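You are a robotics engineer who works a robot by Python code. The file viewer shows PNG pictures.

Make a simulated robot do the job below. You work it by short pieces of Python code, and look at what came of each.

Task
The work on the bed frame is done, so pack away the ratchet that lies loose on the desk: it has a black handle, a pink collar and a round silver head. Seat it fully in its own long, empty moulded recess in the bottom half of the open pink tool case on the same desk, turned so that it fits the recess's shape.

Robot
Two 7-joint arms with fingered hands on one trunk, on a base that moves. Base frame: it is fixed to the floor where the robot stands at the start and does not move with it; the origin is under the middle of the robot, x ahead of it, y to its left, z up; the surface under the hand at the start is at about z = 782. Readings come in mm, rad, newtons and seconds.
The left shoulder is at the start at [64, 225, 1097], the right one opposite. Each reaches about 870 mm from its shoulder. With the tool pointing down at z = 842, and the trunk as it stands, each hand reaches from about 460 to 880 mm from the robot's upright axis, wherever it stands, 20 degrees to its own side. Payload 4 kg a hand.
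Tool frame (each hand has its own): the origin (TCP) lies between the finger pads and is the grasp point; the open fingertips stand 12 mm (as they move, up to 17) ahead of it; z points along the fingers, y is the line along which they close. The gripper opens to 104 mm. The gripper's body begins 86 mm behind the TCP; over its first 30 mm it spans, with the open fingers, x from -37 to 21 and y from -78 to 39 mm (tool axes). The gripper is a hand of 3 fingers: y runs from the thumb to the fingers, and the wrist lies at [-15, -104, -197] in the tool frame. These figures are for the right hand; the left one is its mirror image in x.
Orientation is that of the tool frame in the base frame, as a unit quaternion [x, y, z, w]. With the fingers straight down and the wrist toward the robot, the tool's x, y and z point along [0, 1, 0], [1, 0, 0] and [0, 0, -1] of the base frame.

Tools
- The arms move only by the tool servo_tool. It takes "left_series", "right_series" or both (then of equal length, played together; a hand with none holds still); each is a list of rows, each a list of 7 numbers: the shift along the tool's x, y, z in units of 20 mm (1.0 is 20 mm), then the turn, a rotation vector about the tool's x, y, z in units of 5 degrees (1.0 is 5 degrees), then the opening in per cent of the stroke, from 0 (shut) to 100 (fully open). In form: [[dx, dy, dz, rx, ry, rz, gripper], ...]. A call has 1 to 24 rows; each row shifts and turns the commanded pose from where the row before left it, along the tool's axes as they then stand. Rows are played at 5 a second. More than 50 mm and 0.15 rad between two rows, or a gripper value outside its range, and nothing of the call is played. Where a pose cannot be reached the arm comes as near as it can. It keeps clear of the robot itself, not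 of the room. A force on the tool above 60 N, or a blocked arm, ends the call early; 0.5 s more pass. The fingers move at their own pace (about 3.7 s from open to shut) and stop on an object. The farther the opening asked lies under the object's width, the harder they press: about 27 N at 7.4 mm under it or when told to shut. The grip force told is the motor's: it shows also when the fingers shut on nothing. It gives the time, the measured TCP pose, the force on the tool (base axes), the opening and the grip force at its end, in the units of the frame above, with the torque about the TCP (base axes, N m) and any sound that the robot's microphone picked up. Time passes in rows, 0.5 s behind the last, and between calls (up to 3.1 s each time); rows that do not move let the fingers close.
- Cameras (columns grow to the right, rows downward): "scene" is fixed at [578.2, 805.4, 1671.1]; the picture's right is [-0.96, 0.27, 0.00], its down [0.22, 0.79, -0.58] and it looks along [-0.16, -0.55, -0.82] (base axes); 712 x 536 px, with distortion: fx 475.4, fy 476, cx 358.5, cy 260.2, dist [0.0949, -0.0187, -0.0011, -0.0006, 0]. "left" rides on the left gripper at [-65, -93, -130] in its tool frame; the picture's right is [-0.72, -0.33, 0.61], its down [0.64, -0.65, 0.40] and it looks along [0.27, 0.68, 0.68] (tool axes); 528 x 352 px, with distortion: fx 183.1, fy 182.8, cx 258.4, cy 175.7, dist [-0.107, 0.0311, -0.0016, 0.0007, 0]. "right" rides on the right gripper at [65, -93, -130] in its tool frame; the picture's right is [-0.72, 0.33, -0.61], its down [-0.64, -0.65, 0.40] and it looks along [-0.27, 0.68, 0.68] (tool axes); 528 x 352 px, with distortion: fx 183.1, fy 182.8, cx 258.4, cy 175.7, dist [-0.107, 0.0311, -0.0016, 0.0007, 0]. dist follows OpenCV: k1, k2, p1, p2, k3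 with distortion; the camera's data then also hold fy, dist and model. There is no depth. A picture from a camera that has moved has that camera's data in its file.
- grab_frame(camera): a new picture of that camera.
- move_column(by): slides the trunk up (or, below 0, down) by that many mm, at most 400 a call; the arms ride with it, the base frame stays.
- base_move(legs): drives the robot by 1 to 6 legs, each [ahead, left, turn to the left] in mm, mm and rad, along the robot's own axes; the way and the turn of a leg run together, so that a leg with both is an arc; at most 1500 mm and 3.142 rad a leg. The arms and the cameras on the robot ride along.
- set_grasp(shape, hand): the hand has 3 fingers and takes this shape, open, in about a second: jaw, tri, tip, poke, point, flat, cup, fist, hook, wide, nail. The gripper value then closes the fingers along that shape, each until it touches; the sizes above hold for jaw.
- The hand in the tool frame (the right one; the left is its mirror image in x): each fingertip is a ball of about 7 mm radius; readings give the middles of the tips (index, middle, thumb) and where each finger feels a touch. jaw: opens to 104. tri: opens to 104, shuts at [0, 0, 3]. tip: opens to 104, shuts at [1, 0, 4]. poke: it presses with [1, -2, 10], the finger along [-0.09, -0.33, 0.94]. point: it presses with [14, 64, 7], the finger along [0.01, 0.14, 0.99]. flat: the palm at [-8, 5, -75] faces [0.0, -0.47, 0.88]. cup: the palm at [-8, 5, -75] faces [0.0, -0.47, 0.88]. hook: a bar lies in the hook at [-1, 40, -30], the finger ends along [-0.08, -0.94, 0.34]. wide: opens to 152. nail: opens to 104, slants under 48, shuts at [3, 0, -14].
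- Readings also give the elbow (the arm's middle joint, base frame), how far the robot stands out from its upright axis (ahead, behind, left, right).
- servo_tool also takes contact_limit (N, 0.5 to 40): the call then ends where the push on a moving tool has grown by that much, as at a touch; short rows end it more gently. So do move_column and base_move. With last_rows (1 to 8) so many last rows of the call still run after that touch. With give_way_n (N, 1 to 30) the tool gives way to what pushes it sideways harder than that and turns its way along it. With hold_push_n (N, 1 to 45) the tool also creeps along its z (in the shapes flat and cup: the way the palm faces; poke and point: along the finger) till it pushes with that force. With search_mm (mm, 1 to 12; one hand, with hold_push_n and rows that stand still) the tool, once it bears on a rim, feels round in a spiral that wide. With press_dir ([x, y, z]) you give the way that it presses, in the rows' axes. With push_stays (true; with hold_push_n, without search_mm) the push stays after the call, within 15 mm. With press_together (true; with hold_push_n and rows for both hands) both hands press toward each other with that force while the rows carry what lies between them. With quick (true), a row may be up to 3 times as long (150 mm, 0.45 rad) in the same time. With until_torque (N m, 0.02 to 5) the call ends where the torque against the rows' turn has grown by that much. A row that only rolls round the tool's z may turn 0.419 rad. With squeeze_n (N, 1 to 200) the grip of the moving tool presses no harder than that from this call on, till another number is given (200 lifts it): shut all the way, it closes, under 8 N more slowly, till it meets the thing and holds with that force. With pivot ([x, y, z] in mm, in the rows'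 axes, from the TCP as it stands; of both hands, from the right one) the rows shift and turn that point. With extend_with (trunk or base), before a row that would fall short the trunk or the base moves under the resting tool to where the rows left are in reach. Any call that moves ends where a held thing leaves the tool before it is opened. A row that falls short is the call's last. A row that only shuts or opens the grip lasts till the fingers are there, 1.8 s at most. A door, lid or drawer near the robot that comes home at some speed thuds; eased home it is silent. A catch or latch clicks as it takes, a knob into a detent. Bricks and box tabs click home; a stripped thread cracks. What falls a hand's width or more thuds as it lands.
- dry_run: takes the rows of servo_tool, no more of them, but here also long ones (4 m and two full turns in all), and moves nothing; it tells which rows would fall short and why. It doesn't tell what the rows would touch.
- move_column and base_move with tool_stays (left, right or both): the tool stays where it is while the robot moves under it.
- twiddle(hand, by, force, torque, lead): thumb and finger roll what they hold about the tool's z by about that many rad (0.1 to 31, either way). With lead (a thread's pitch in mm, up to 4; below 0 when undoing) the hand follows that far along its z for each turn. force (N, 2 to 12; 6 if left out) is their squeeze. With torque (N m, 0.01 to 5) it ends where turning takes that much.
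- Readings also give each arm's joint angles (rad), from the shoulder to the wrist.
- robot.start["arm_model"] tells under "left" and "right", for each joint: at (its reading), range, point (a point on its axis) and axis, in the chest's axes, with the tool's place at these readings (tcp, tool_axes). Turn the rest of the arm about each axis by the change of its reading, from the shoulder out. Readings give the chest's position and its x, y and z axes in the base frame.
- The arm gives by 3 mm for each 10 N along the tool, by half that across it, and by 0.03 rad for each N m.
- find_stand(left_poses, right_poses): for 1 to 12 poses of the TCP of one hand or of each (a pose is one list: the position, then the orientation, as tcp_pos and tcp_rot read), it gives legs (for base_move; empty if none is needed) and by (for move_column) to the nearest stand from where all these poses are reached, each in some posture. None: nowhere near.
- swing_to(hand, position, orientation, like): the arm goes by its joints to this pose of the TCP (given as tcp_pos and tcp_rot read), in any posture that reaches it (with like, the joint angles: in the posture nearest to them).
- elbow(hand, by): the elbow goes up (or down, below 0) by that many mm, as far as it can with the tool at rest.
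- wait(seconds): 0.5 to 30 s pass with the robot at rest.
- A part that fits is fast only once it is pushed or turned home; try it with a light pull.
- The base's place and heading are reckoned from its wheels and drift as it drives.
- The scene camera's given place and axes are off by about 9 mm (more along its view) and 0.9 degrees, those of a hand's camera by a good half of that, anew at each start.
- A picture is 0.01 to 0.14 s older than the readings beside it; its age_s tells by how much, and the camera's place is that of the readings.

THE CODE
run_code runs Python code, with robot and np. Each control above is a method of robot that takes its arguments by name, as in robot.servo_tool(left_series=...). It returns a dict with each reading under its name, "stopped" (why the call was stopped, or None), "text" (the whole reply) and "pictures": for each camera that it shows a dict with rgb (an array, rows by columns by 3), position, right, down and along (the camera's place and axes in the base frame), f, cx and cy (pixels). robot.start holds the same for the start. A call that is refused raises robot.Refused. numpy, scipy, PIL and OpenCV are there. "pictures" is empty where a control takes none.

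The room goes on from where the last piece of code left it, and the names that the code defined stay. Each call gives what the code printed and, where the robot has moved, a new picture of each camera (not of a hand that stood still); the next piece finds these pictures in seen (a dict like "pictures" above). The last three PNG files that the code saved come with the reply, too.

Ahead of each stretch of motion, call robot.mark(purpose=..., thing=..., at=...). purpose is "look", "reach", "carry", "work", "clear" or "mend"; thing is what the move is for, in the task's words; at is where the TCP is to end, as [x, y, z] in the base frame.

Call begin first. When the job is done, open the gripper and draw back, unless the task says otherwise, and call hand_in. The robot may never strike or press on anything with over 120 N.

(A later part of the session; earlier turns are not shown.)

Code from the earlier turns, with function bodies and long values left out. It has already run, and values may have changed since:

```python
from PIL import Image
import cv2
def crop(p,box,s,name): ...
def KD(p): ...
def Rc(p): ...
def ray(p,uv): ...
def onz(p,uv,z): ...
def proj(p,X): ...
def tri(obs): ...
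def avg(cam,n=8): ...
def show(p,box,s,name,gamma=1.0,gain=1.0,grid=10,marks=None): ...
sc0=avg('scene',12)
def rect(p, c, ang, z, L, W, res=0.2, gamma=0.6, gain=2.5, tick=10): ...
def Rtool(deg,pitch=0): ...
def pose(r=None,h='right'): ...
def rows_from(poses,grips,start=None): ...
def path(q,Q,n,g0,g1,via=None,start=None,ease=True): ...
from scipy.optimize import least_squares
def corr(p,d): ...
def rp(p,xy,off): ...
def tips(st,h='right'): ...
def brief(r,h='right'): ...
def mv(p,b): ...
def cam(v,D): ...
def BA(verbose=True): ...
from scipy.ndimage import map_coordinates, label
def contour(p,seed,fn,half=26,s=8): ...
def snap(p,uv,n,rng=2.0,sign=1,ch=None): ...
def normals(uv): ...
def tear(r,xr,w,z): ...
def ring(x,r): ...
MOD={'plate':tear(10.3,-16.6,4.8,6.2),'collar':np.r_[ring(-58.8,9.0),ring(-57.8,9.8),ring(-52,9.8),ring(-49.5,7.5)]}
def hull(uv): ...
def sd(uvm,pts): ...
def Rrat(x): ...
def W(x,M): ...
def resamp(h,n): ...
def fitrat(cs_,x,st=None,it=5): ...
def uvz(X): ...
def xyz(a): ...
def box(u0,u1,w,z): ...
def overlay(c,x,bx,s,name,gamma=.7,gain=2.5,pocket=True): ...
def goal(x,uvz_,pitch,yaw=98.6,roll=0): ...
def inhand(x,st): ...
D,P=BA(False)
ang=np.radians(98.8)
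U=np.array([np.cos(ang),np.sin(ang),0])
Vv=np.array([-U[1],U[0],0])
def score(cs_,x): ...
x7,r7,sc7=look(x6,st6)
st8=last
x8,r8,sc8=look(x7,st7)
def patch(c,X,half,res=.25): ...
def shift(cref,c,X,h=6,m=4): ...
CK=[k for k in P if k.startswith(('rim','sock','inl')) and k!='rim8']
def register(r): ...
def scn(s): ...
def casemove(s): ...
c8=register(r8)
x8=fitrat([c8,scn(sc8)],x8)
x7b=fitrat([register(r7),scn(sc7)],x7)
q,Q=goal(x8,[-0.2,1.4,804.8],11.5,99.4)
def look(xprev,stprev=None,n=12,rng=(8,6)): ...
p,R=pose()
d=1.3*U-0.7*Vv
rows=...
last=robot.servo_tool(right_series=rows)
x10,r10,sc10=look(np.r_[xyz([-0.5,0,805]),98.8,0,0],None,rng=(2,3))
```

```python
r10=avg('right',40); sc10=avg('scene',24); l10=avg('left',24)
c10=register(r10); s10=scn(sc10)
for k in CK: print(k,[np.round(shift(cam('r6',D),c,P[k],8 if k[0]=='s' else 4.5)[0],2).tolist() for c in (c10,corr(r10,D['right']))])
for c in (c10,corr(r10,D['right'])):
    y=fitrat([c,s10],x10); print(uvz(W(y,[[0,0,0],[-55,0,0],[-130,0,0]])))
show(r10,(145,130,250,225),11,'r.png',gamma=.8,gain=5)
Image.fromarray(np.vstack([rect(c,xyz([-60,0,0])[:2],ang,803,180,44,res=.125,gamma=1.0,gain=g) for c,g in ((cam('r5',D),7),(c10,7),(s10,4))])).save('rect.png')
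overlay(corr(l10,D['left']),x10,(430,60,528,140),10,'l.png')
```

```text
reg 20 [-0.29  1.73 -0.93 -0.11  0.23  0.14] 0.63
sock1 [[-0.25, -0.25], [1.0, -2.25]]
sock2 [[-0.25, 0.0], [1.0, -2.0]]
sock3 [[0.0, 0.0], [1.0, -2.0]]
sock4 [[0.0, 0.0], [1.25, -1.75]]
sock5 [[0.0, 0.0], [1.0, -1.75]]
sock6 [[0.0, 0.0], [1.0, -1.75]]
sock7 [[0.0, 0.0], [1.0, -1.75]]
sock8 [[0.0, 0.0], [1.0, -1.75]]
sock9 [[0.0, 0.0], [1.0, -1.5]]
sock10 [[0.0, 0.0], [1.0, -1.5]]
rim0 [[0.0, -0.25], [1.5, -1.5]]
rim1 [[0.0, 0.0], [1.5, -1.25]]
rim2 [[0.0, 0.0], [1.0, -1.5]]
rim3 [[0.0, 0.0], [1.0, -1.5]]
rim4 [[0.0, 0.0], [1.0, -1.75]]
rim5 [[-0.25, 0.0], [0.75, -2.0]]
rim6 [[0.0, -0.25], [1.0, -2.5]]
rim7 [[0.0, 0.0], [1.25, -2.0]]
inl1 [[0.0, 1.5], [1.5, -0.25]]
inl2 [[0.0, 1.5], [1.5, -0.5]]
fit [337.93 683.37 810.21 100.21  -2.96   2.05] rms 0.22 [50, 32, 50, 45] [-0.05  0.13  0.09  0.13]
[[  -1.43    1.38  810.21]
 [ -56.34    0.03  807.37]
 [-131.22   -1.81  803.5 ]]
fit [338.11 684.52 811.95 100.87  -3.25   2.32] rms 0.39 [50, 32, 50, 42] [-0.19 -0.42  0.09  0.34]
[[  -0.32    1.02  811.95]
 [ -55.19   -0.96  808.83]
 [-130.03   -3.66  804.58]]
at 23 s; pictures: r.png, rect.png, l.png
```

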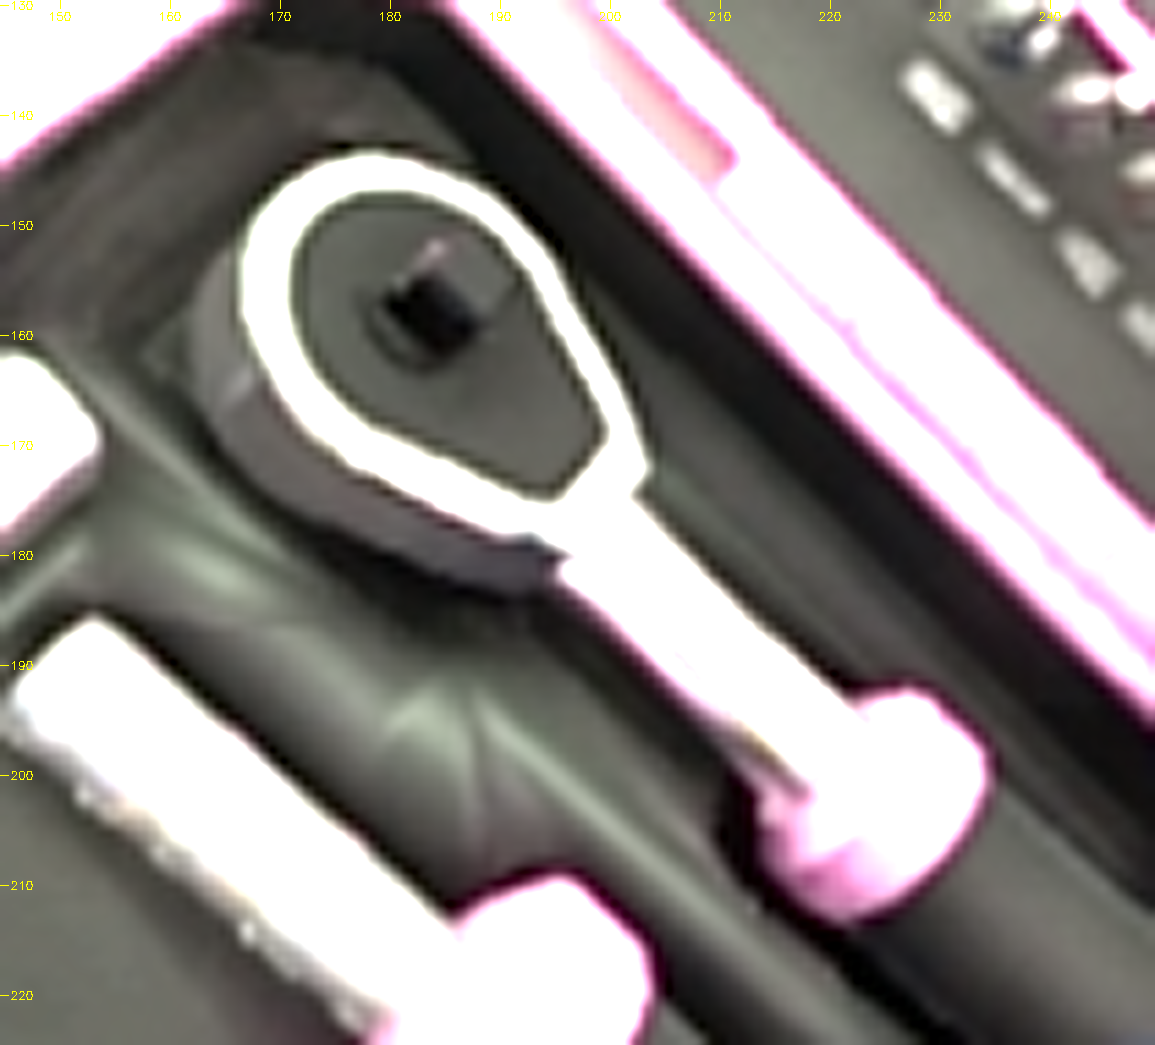

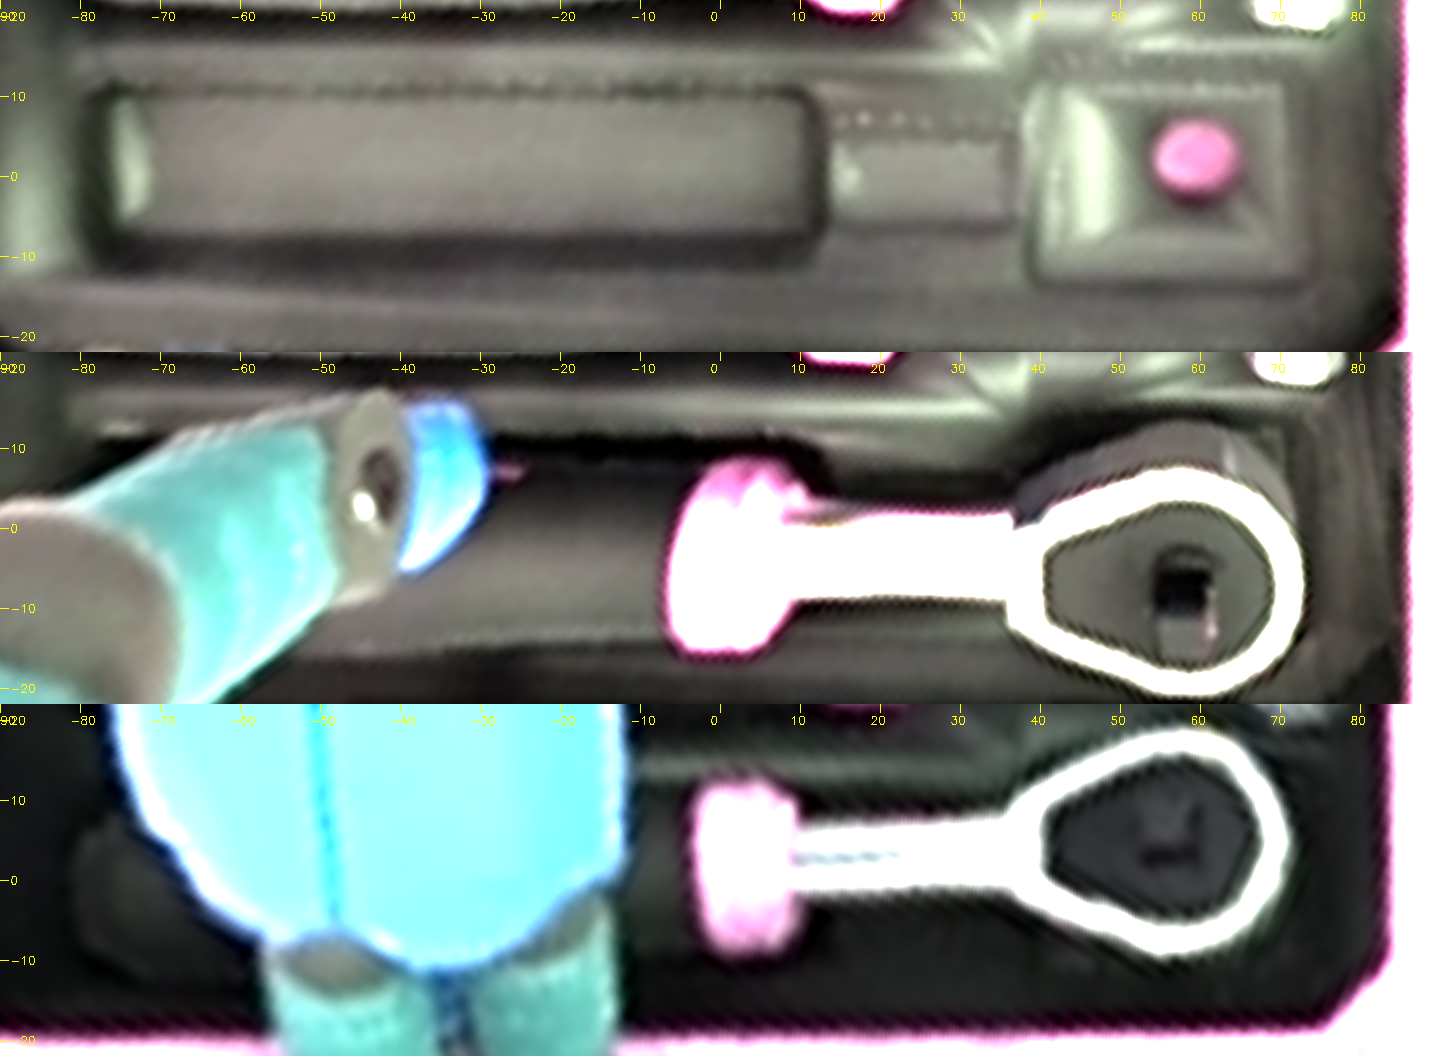

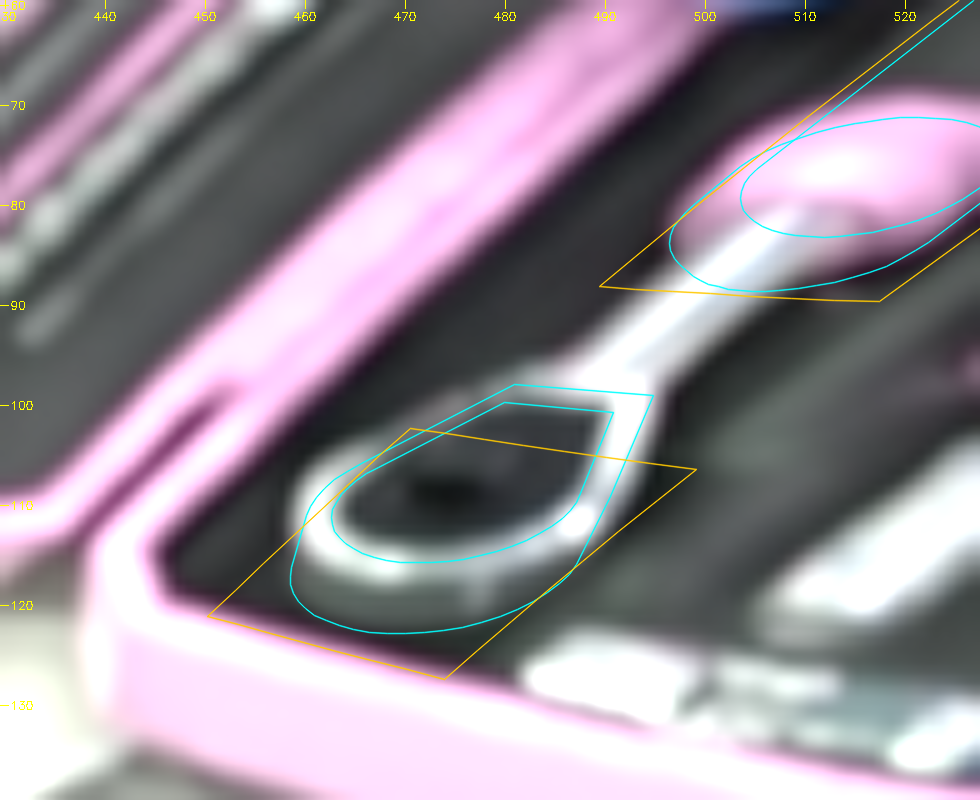

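```python
def lin(a):
    a=np.clip(a/255.,0,1); return np.where(a<.04045,a/12.92,((a+.055)/1.055)**2.4)
Wc=P['well']; out=[]
for v,c in (('sc',scn(sc0)),('r5',cam('r5',D)),('l5',cam('l5',D)),('l0',cam('l0',D))):
    t=uvz(c['position'])-uvz(Wc); t=t[:2]/t[2]
    a=patch(c,Wc,14,.1); g=np.arange(-14,14+1e-6,.1);A,B=np.meshgrid(g,g);rr_=np.hypot(A,B)
    res_=[]
    for f in (lambda q:q,lambda q:lin(q)*1000):
        ch=f(a[...,0])-f(a[...,1]); bg=np.median(ch[(rr_>10)&(rr_<12)]); ch=(ch-bg)*(rr_<10.5)
        m=ch.sum()*.01; res_+= [round(float(m)),round(float(ch.max()),1),round(float(m/ch.max()),1)]
    rim=patch(c,xyz([-50,-29,816]),1.5).reshape(-1,3).mean(0)
    print(v,t,np.hypot(*t).round(2),res_,'rim',rim,'pink',a.reshape(-1,3)[ch.argmax()])
    out.append(np.clip(a[::-1]*2.6,0,255).astype(np.uint8))
Image.fromarray(np.hstack(out)).save('well.png')
xd=fitrat([cam('r1',D),cam('r2',D),cam('sc',D)],[*(P['stub']-[0,0,6]),80,0,0]); print(W(xd,[[0,0,0],[-55,0,0],[-125,0,0]]),P['G'],P['A'])
# drive and lever
for h in (12,14,16):
    print(h,proj(c10,W(x10,[[3.2,3.2,h],[-3.2,3.2,h],[3.2,-3.2,h],[-3.2,-3.2,h]])).round(1).tolist())
print(proj(c10,W(x10,[[3.2,3.2,6.2],[-3.2,3.2,6.2]])))
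def toR(c,x):
    q=dict(c);Ri=Rrat(x).inv();q['position']=Ri.apply(c['position']-x[:3])
    for k in('right','down','along'): q[k]=Ri.apply(c[k])
    return q
print('lever',tri([(toR(cam('r1',D),xd),(176,202)),(toR(cam('r2',D),xd),(192.3,180))]))
for z in (-6,-7,-8,-9): print(z,onz(toR(cam('r1',D),xd),(176,202),z),onz(toR(cam('r2',D),xd),(192.3,180),z))
```

```text
sc [ 0.1  -0.28] 0.3 [2052, 24.9, 82.5, 1996, 31.8, 62.7] rim [160.34 104.04 141.11] pink [67.76 45.06 59.85]
r5 [-0.05  0.36] 0.36 [1344, 18.0, 74.8, 859, 14.2, 60.4] rim [116.2   66.26  94.42] pink [42.67 25.1  33.77]
l5 [0.71 0.27] 0.76 [1890, 39.0, 48.5, 1878, 105.5, 17.8] rim [107.25 109.6   88.1 ] pink [120.72  82.32 110.24]
l0 [-0.96  0.35] 1.02 [799, 7.9, 101.5, 579, 5.8, 99.4] rim [154.09 101.65 137.4 ] pink [38.19 34.7  36.54]
fit [451.87  53.08 794.16  80.11   1.08   0.39] rms 0.38 [50, 38, 29, 32, 49, 28] [ 0.02  0.03 -0.11 -0.01 -0.19 -0.42]
[[451.87  53.08 794.16]
 [442.42  -1.09 795.2 ]
 [430.4  -70.03 796.52]] [461.68 137.19 785.66] [574.78 -40.76 782.67]
12 [[180.6, 154.7], [186.6, 160.6], [185.4, 150.1], [191.2, 155.9]]
14 [[181.7, 153.7], [187.8, 159.7], [186.5, 149.1], [192.4, 155.0]]
16 [[182.9, 152.7], [189.0, 158.7], [187.7, 148.1], [193.6, 154.0]]
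[[177.42 157.4 ]
 [183.33 163.14]]
lever (array([-21.28,   8.22,  -2.78]), [np.float64(0.5), np.float64(0.5)])
-6 [-20.75   6.9   -6.  ] [-21.78   6.28  -6.  ]
-7 [-20.75   6.48  -7.  ] [-21.77   5.69  -7.  ]
-8 [-20.75   6.06  -8.  ] [-21.76   5.1   -8.  ]
-9 [-20.75   5.64  -9.  ] [-21.75   4.51  -9.  ]
at 23 s; pictures: well.png
```

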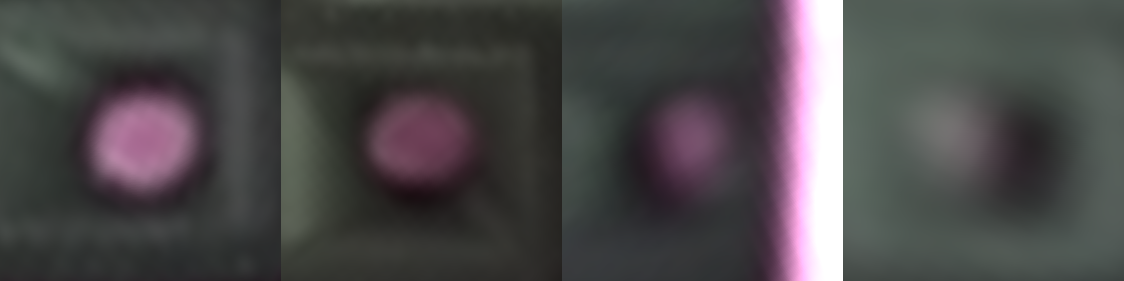

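```python
Qp=Rtool(98.8,-15); ball=np.array([1.6,0.3,3.4])
q=xyz([-14.5,1.2,846])-Qp.apply(ball)
p,R=pose()
rows=path(q,Qp,8,23,23,via=p+[0,10,38])
print(robot.dry_run(right_series=rows+rows_from([(q-[0,0,32],Qp)],[23],(q,Qp)))['text'])
robot.mark(purpose="reach",thing="ratchet head",at=[float(a) for a in q-[0,0,23]])
last=robot.servo_tool(right_series=rows)
print(last['stopped'])
last=robot.set_grasp(shape='poke',hand='right'); brief(last)
st11=last; r11=avg('right',24); sc11=avg('scene',12)
c11=register(r11); casemove(sc11)
overlay(c11,x10,(150,150,330,320),6,'r.png',gain=4,gamma=.8); overlay(scn(sc11),x10,(410,385,505,495),9,'s.png',gain=3.5,gamma=.8)
print(uvz(tips(last)))
```

```text
every row is in reach
right fingertips at the last pose, as now bent (base frame): [[358.0, 677.0, 815.0], [361.0, 661.0, 810.0], [320.0, 665.0, 814.0]]
None
stopped: None
clock: 27.0
right_tcp_pos: [339.7, 667.8, 849.3]
right_tcp_rot: [0.644, 0.754, 0.085, -0.098]
right_contact_force: [0.2, -0.5, -0.6]
right_torque: [0.02, 0.0, 0.0]
right_finger_gap: 0.0
right_gripper_force: 0.0
right_shape: poke
right_fingertips: [[1.3, 8.1, 5.2], [-9.3, -3.6, -42.3], [11.0, 0.7, -37.7]]
right_joint angles: [1.304, 0.429, -1.354, 2.15, 0.635, -1.524, 1.904]
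right_elbow: [341.4, 278.2, 1039.1]
robot x, y, heading: [-62.1, 529.8, 0.007]
stands out: [475.0, 318.0, 601.0, 319.0]
reg 15 [ 0.1   3.47 -1.12  0.19  0.11 -0.13] 0.88
case shift [[0.25, -1.5], [0.75, -1.0], [-4.0, 4.0], [0.25, -0.25], [1.0, -1.25]]
[[-14.47  -6.09 844.63]
 [-36.97   5.62 887.78]
 [-16.16   1.39 888.56]]
at 27 s; pictures: scene, right, r.png, s.png
```

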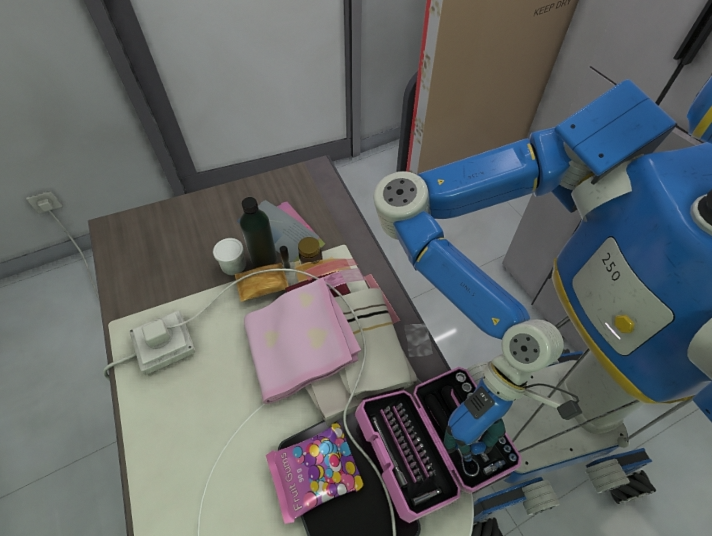

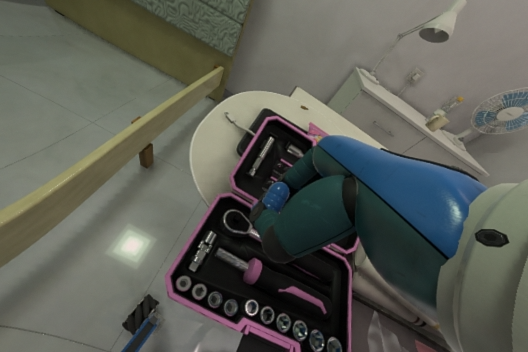

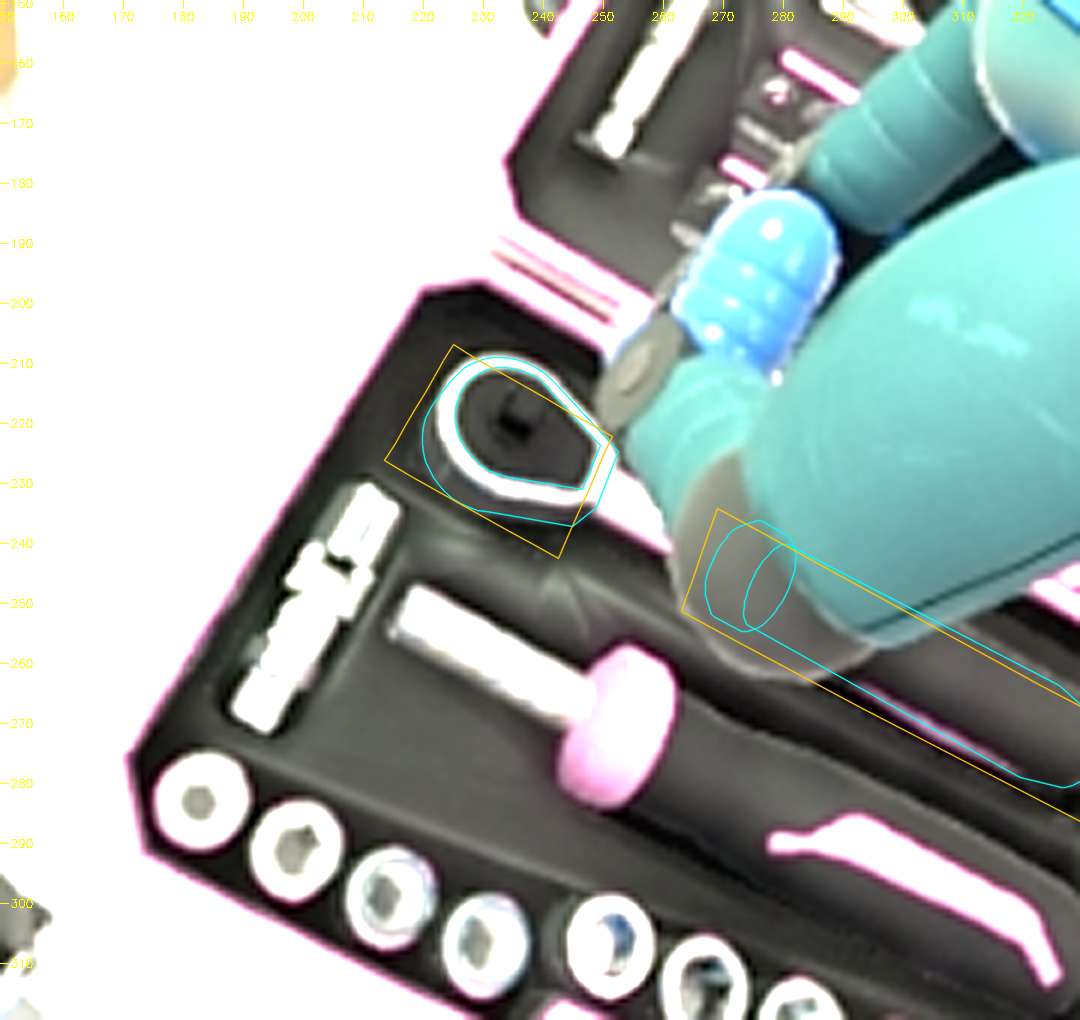

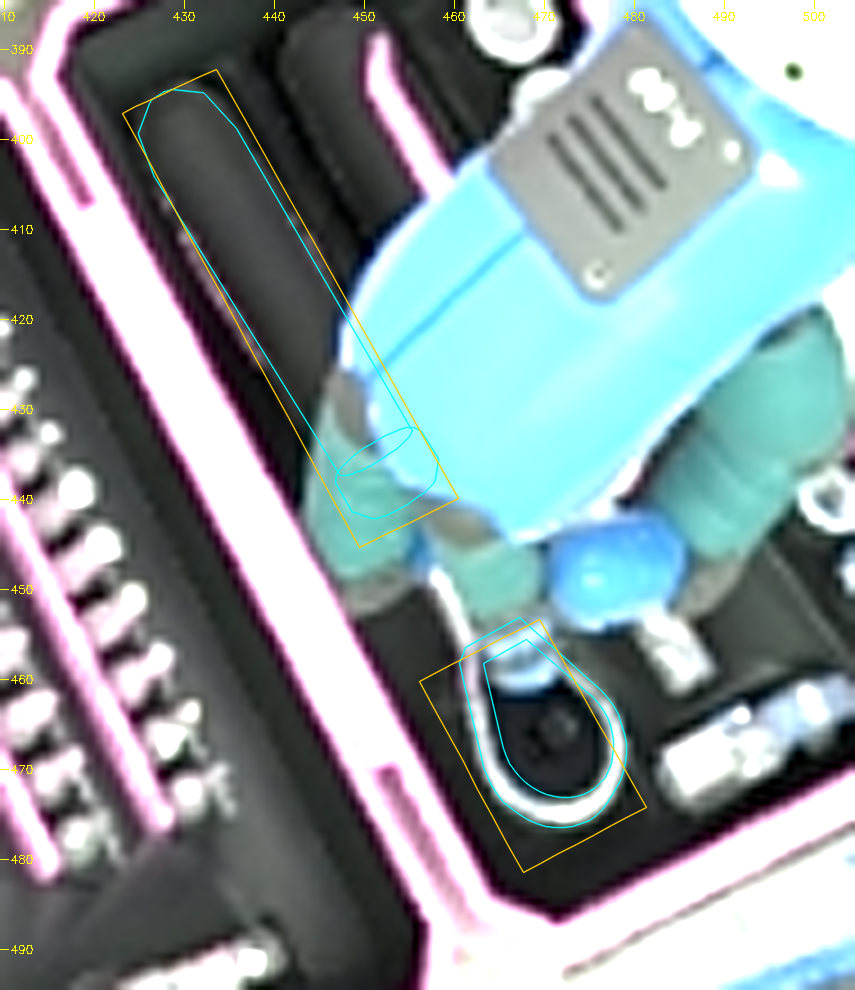

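```python
CK=[k for k in CK if not k.startswith('inl')]
extra=[xyz(a) for a in ([-148,-22,815],[-157,-14,815],[-128,-27,815],[-10,-27,815],[20,-33,816],[-152,-33,816])]
def regscene(s):
    c=scn(s);cref=scn(sc0);Xs=[];ds=[]
    for X in [P[k] for k in CK]+extra:
        d,q=shift(cref,c,X,7,5)
        if q>.96: Xs.append(X);ds.append(proj(c,X+d[0]*U+d[1]*Vv)[0])
    o=least_squares(lambda b:(proj(mv(c,b),Xs)-ds).ravel()/.15,np.zeros(3),loss='soft_l1')
    c2=mv(c,o.x); sh=[uvz(onz(c,proj(c2,xyz(a))[0],803))-a for a in (np.array([0,0,803.]),np.array([-130,0,803.]))]
    print('scene reg',len(Xs),'case moved at head/tail',sh); return c2,sh[0]
s11,sh=regscene(sc11)
p,R=pose()
last=robot.servo_tool(right_series=path(p+2.5*Vv+[0,0,-14],R,4,0,0),contact_limit=2.5); brief(last)
print(uvz(tips(last)))
st12=last; r12=avg('right',16); sc12=avg('scene',12)
c12=register(r12); s12,sh=regscene(sc12)
overlay(c12,x10,(170,150,340,300),7,'r.png',gain=4,gamma=.8); show(s12,(440,425,505,495),12,'s.png',gain=2,gamma=.8,marks=proj(scn(sc12),tips(last)))
```

```text
scene reg 9 case moved at head/tail [array([ 0.29, -1.22,  0.  ]), array([ 0.3 , -0.37,  0.  ])]
stopped: None
clock: 28.3
right_tcp_pos: [339.8, 667.3, 835.4]
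right_tcp_rot: [0.644, 0.754, 0.085, -0.098]
right_contact_force: [0.7, 0.0, 0.1]
right_torque: [0.01, 0.01, 0.0]
right_finger_gap: 0.0
right_gripper_force: 0.0
right_shape: poke
right_fingertips: [[3.2, 1.6, 2.9], [-8.9, -4.2, -46.6], [6.5, -3.2, -40.5]]
right_joint angles: [1.292, 0.428, -1.389, 2.145, 0.602, -1.503, 1.922]
right_elbow: [341.9, 278.3, 1033.1]
right joints allow a turn about the tool's z of: [1.396, -2.967]
robot x, y, heading: [-62.1, 529.8, 0.007]
stands out: [474.0, 318.0, 601.0, 321.0]
[[-13.76   0.4  833.42]
 [-38.2    6.21 878.13]
 [-21.75   5.26 876.2 ]]
reg 13 [ 0.59  2.78 -0.99  0.09 -0.04  0.05] 0.22
scene reg 9 case moved at head/tail [array([ 0.32, -1.21,  0.  ]), array([ 0.32, -0.33,  0.  ])]
at 28 s; pictures: scene, right, r.png, s.png
```

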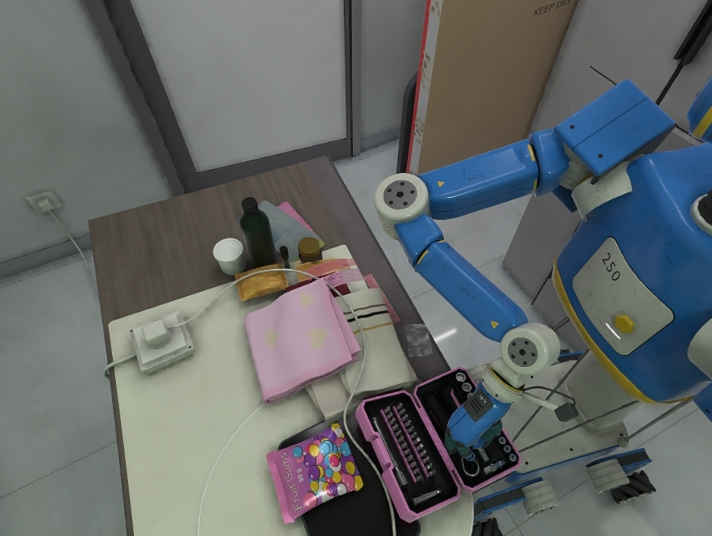

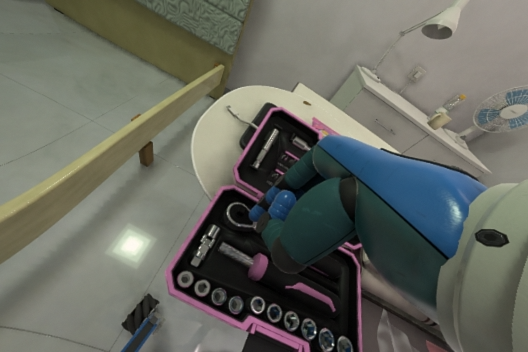

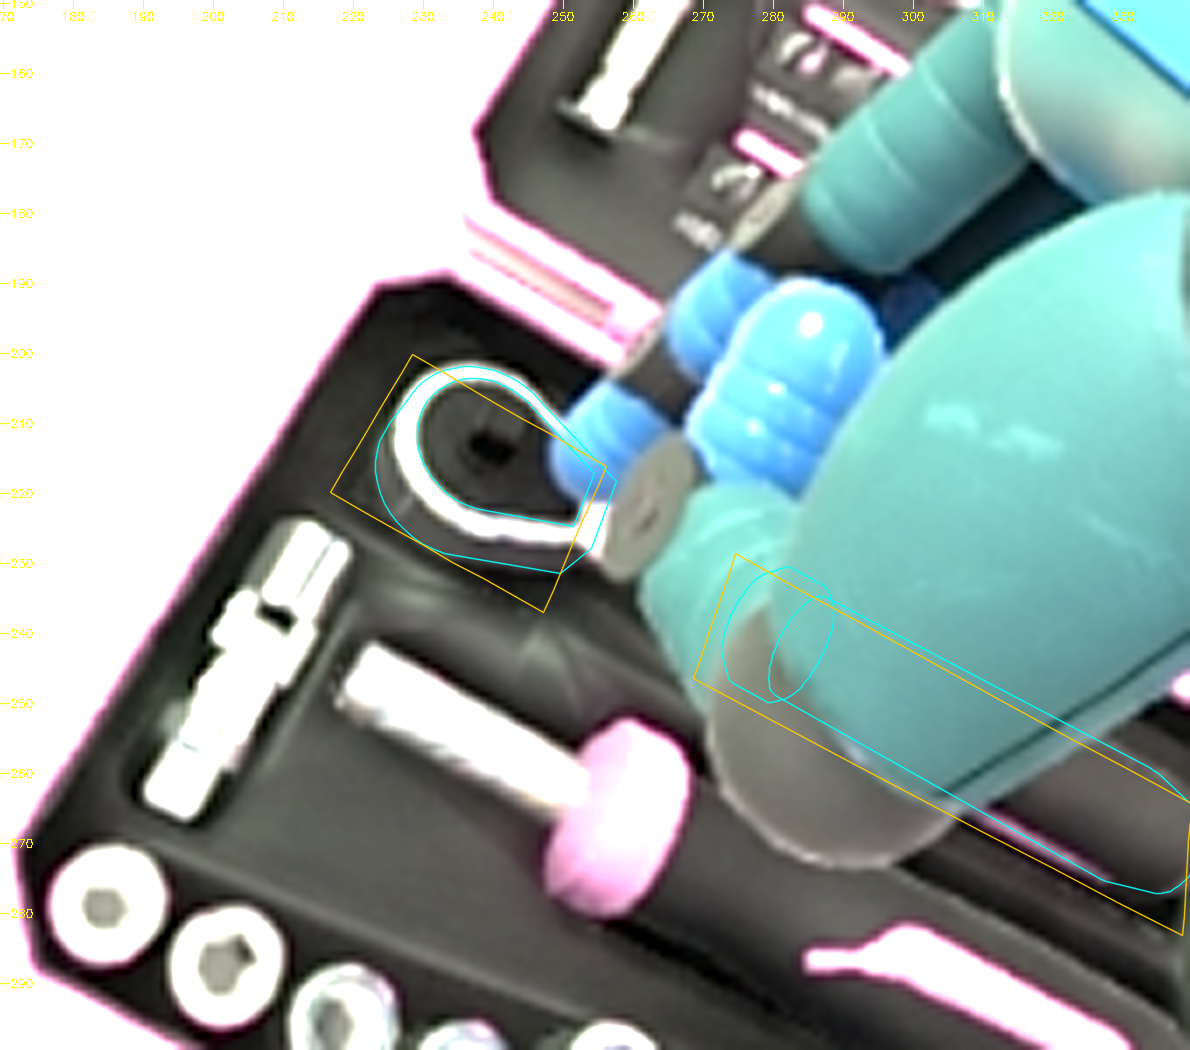

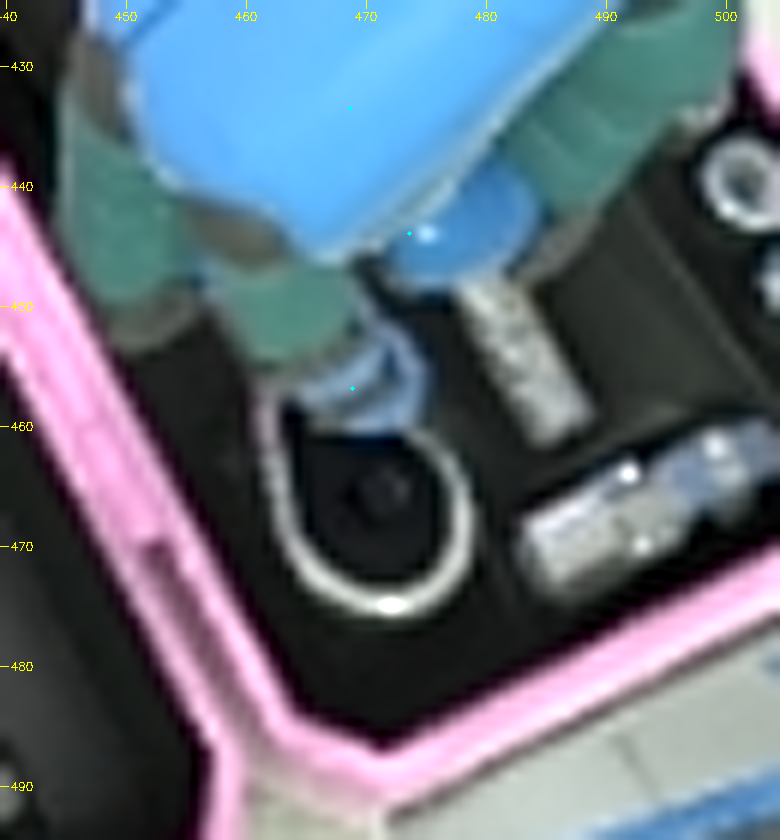

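```python
p,R=pose()
robot.mark(purpose="work",thing="ratchet",at=[float(a) for a in p+3*U-3*Vv+[0,0,-16]])
last=robot.servo_tool(right_series=path(p-0.8*Vv+[0,0,-13],R,8,0,0,ease=False),contact_limit=1.5); brief(last); print(uvz(tips(last)))
p,R=pose(); dn=[float(a) for a in R.inv().apply([0,0,-1])]
rows=path(p+3.5*U-2.2*Vv,R,6,0,0,ease=False)+[[0]*7]*3
last=robot.servo_tool(right_series=rows,hold_push_n=2.5,press_dir=dn); brief(last); print(uvz(tips(last)))
def fithead(cs_,x,it=6):
    x=np.array(x,float);t0=W(x,[-130,0,0])
    cand=[]
    for du in (-1,0,1,2,3):
        for dv in (-3,-2,-1,0,1):
            for dz in range(-7,3):
                y=x.copy();y[:3]+=du*U+dv*Vv+[0,0,dz];y[3]+=np.degrees(dv/130);y[4]-=np.degrees(dz/130);cand.append((score(cs_,y),y))
    x=max(cand,key=lambda t:t[0])[1]
    for k in range(it):
        obs=[]
        for c in cs_:
            uv=resamp(hull(proj(c,W(x,MOD['plate']))),60);n=normals(uv);q,w=snap(c,uv,n,1.3)
            col=np.array([c['rgb'][int(round(b)),int(round(a))] for a,b in q+n]);ok=(w>.15)&(col[:,2]<col[:,0]*1.15);obs.append((c,q[ok]))
        o=least_squares(lambda y:np.concatenate([(sd(proj(c,W(y,MOD['plate'])),q)-.03)/.3 for c,q in obs]+[(W(y,[-130,0,0])-t0)/3,[y[5]/4]]),x,loss='soft_l1');x=o.x
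    print('head',uvz(x[:3]),x[3:],[len(q) for _,q in obs]);return x
st13=last; r13=avg('right',16); sc13=avg('scene',12)
c13=register(r13); s13,sh=regscene(sc13)
x12=fithead([c12,s12],x10); x13=fithead([c13,s13],x10)
overlay(c13,x13,(190,150,320,270),9,'r.png',gain=4,gamma=.8); overlay(s13,x13,(410,385,505,495),9,'s.png',gain=3.5,gamma=.8)
```

```text
stopped: stopped in row 8 (right hand): the force on the tool changed by as much as was asked; the commanded pose now lies on the row's line, as far along as the tool got
clock: 30.6
right_tcp_pos: [337.6, 667.7, 823.3]
right_tcp_rot: [0.644, 0.754, 0.085, -0.098]
right_contact_force: [-0.8, 0.8, 1.7]
right_torque: [-0.01, 0.01, 0.02]
right_finger_gap: 0.0
right_gripper_force: 0.1
right_shape: poke
right_fingertips: [[2.5, 2.0, 3.1], [-8.9, -4.2, -46.6], [6.5, -3.2, -40.5]]
right_touch: [[-4.1, 3.9, 11.6], -, -]
right_joint angles: [1.271, 0.422, -1.408, 2.136, 0.574, -1.492, 1.922]
right_elbow: [337.2, 276.7, 1028.7]
right joints allow a turn about the tool's z of: [1.396, -3.142]
robot x, y, heading: [-62.1, 529.8, 0.007]
stands out: [472.0, 318.0, 601.0, 322.0]
stopped in row 8 (right hand): the force on the tool changed by as much as was asked; the commanded pose now lies on the row's line, as far along as the tool got
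[[-13.65   2.11 820.95]
 [-37.47   8.32 866.03]
 [-21.02   7.37 864.1 ]]
stopped: None
clock: 33.0
right_tcp_pos: [339.4, 671.6, 822.6]
right_tcp_rot: [0.644, 0.754, 0.085, -0.098]
right_contact_force: [-1.0, -0.3, 1.7]
right_mean force: [-0.17, -0.31, 1.48]
right_torque: [0.05, -0.03, 0.01]
right_finger_gap: 0.0
right_gripper_force: 0.0
right_shape: poke
right_fingertips: [[3.0, -5.8, 1.4], [-8.9, -4.2, -46.6], [6.5, -3.9, -40.7]]
right_touch: [[-2.8, -2.8, 8.1], -, -]
right_joint angles: [1.271, 0.41, -1.408, 2.115, 0.572, -1.487, 1.918]
right_elbow: [334.9, 281.8, 1027.9]
right joints allow a turn about the tool's z of: [1.396, -3.142]
robot x, y, heading: [-62.1, 529.8, 0.007]
stands out: [472.0, 318.0, 601.0, 318.0]
[[-10.05   7.54 822.01]
 [-33.89   5.94 865.33]
 [-17.49   5.69 863.59]]
reg 10 [ 1.04  2.67 -0.48  0.01 -0.09 -0.06] 0.24
scene reg 9 case moved at head/tail [array([ 1.1 , -1.31,  0.  ]), array([ 1.1 , -0.28,  0.  ])]
head [ -1.53   1.39 809.62] [101.16  -3.47   2.9 ] [50, 44]
head [ -0.48   0.42 809.97] [100.95  -2.7    3.4 ] [34, 39]
at 33 s; pictures: scene, right, r.png, s.png
```

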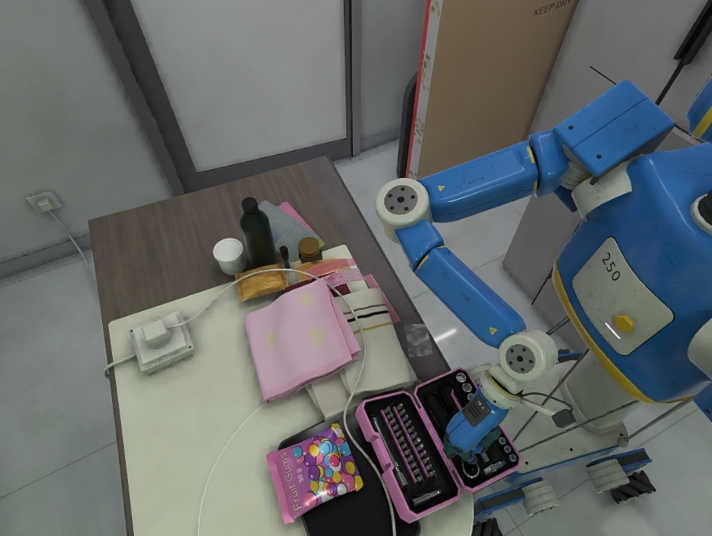

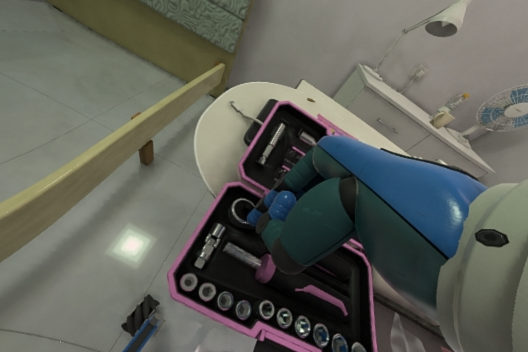

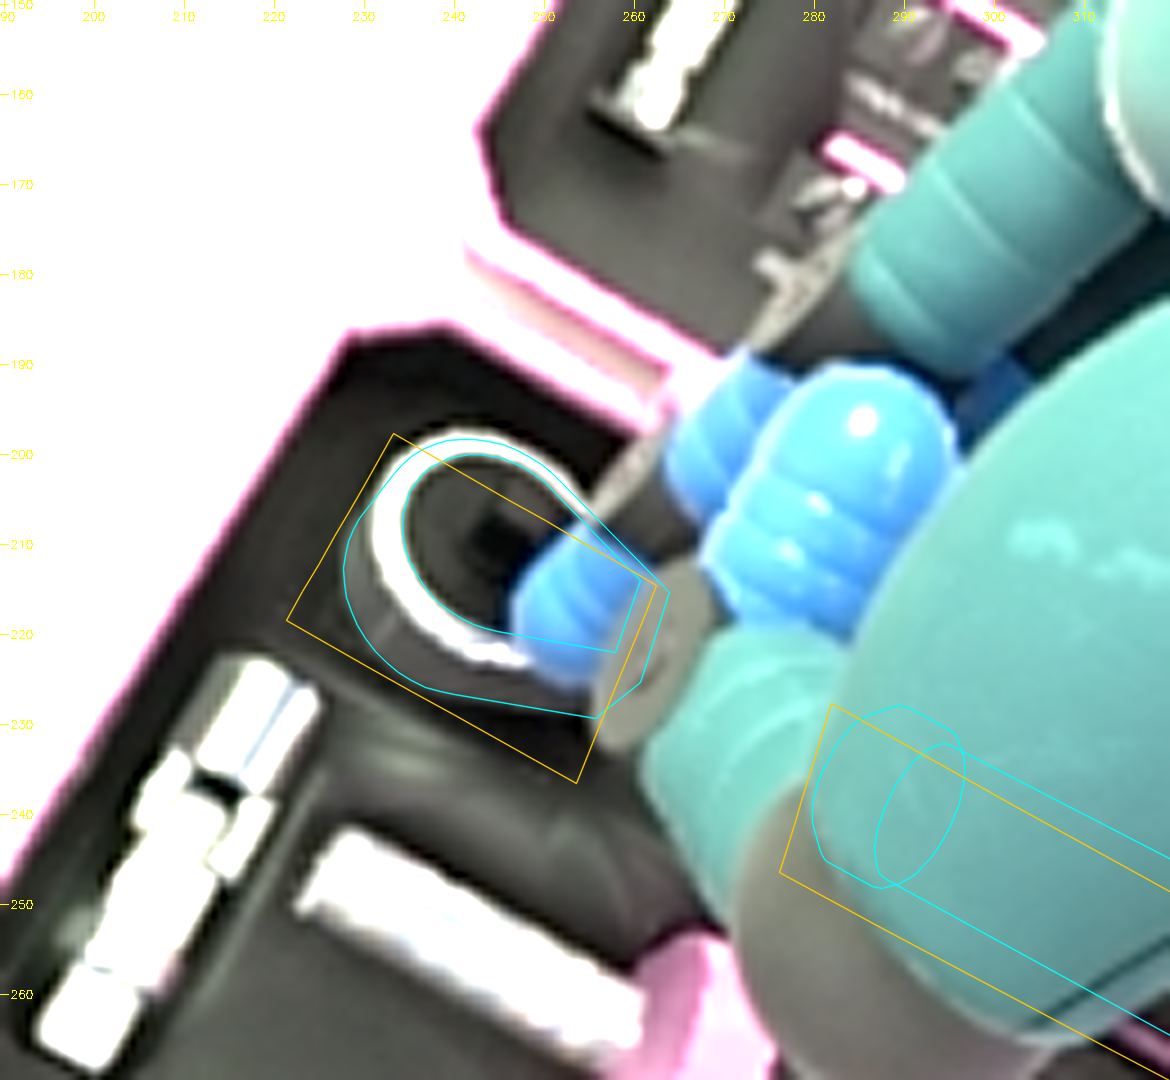

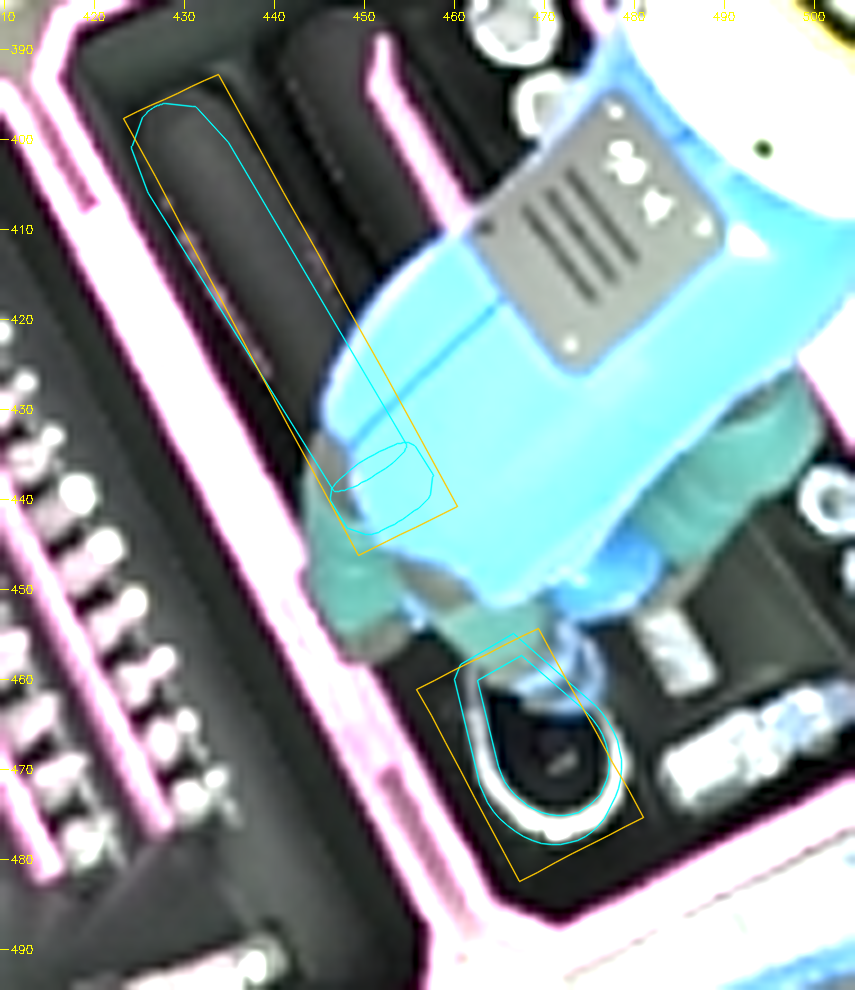

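```python
import matplotlib; matplotlib.use('Agg'); import matplotlib.pyplot as plt
def prof(c,u0,u1,z=803,vr=(-25,25)):
    vs=np.arange(vr[0],vr[1],.1);us=np.arange(u0,u1,.5);A,B=np.meshgrid(us,vs)
    uv=proj(c,xyz(np.stack([A,B,0*A+z],-1).reshape(-1,3)))
    return vs,np.stack([map_coordinates(np.array(c['rgb'],float)[...,k],uv.T[::-1],order=3).reshape(A.shape).mean(1) for k in range(3)],-1)
c11=register(r11); c7=register(r7)
fig,ax=plt.subplots(4,2,figsize=(16,14))
for j,(a,b) in enumerate(((cam('r5',D),c11),(scn(sc0),s11))):
    for i,(c,u0,u1) in enumerate(((b,-122,-105),(a,-122,-70),(a,-40,-27),(a,-13,-8))):
        vs,g=prof(c,u0,u1);A=ax[i,j];A.plot(vs,g[:,0],'r',vs,g[:,1],'g');A.set_ylim(0,55);A.set_xticks(range(-24,25,2));A.grid();A.set_title(f'{u0} {u1} cam {uvz(c["position"]).round(0)}')
plt.tight_layout();plt.savefig('prof.png',dpi=90)
Image.fromarray(np.vstack([rect(c,xyz([-60,0,0])[:2],ang,803,180,44,res=.125,gamma=1.0,gain=g) for c,g in ((c7,8),(c11,7),(s11,4))])).save('rect.png')
```

```text
Traceback (most recent call last):
  File "code33", line 2, in <module>
    import matplotlib; matplotlib.use('Agg'); import matplotlib.pyplot as plt
    ^^^^^^^^^^^^^^^^^
ModuleNotFoundError: No module named 'matplotlib'
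at 33 s; pictures: none, as the robot has not moved
```

```python
def prof(c,u0,u1,z=803,vr=(-25,25)):
    vs=np.arange(vr[0],vr[1],.1);us=np.arange(u0,u1,.5);A,B=np.meshgrid(us,vs)
    uv=proj(c,xyz(np.stack([A,B,0*A+z],-1).reshape(-1,3)))
    return vs,np.stack([map_coordinates(np.array(c['rgb'],float)[...,k],uv.T[::-1],order=3).reshape(A.shape).mean(1) for k in range(3)],-1)
def plot(c,u0,u1,top=50):
    vs,g=prof(c,u0,u1);im=np.full((280,750,3),255,np.uint8)
    for t in range(-24,25,2):
        cv2.line(im,(375+15*t,0),(375+15*t,280),(215,215,215));cv2.putText(im,str(t),(367+15*t,275),0,.35,(0,0,0))
    for k,col in ((0,(220,0,0)),(1,(0,140,0))): cv2.polylines(im,[np.c_[375+15*vs,260-g[:,k]*250/top].astype(np.int32)],False,col,1,cv2.LINE_AA)
    cv2.putText(im,f'{u0} {u1} cam {uvz(c["position"]).round(0)}',(230,14),0,.45,(0,0,200));return im
c11=register(r11); c7=register(r7)
Image.fromarray(np.hstack([np.vstack([plot(*t) for t in ((b,-122,-105),(a,-122,-70),(a,-40,-27),(a,-6,6))]) for a,b in ((cam('r5',D),c11),(scn(sc0),s11))])).save('prof.png')
Image.fromarray(np.vstack([rect(c,xyz([-60,0,0])[:2],ang,803,180,44,res=.125,gamma=1.0,gain=g) for c,g in ((c7,8),(c11,7),(s11,4))])).save('rect.png')
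```

```text
reg 13 [ 0.9   3.58 -0.94  0.16 -0.08  0.11] 0.24
reg 17 [-0.67  1.57 -0.54 -0.05 -0.12 -0.05] 0.18
at 33 s; pictures: prof.png, rect.png
```

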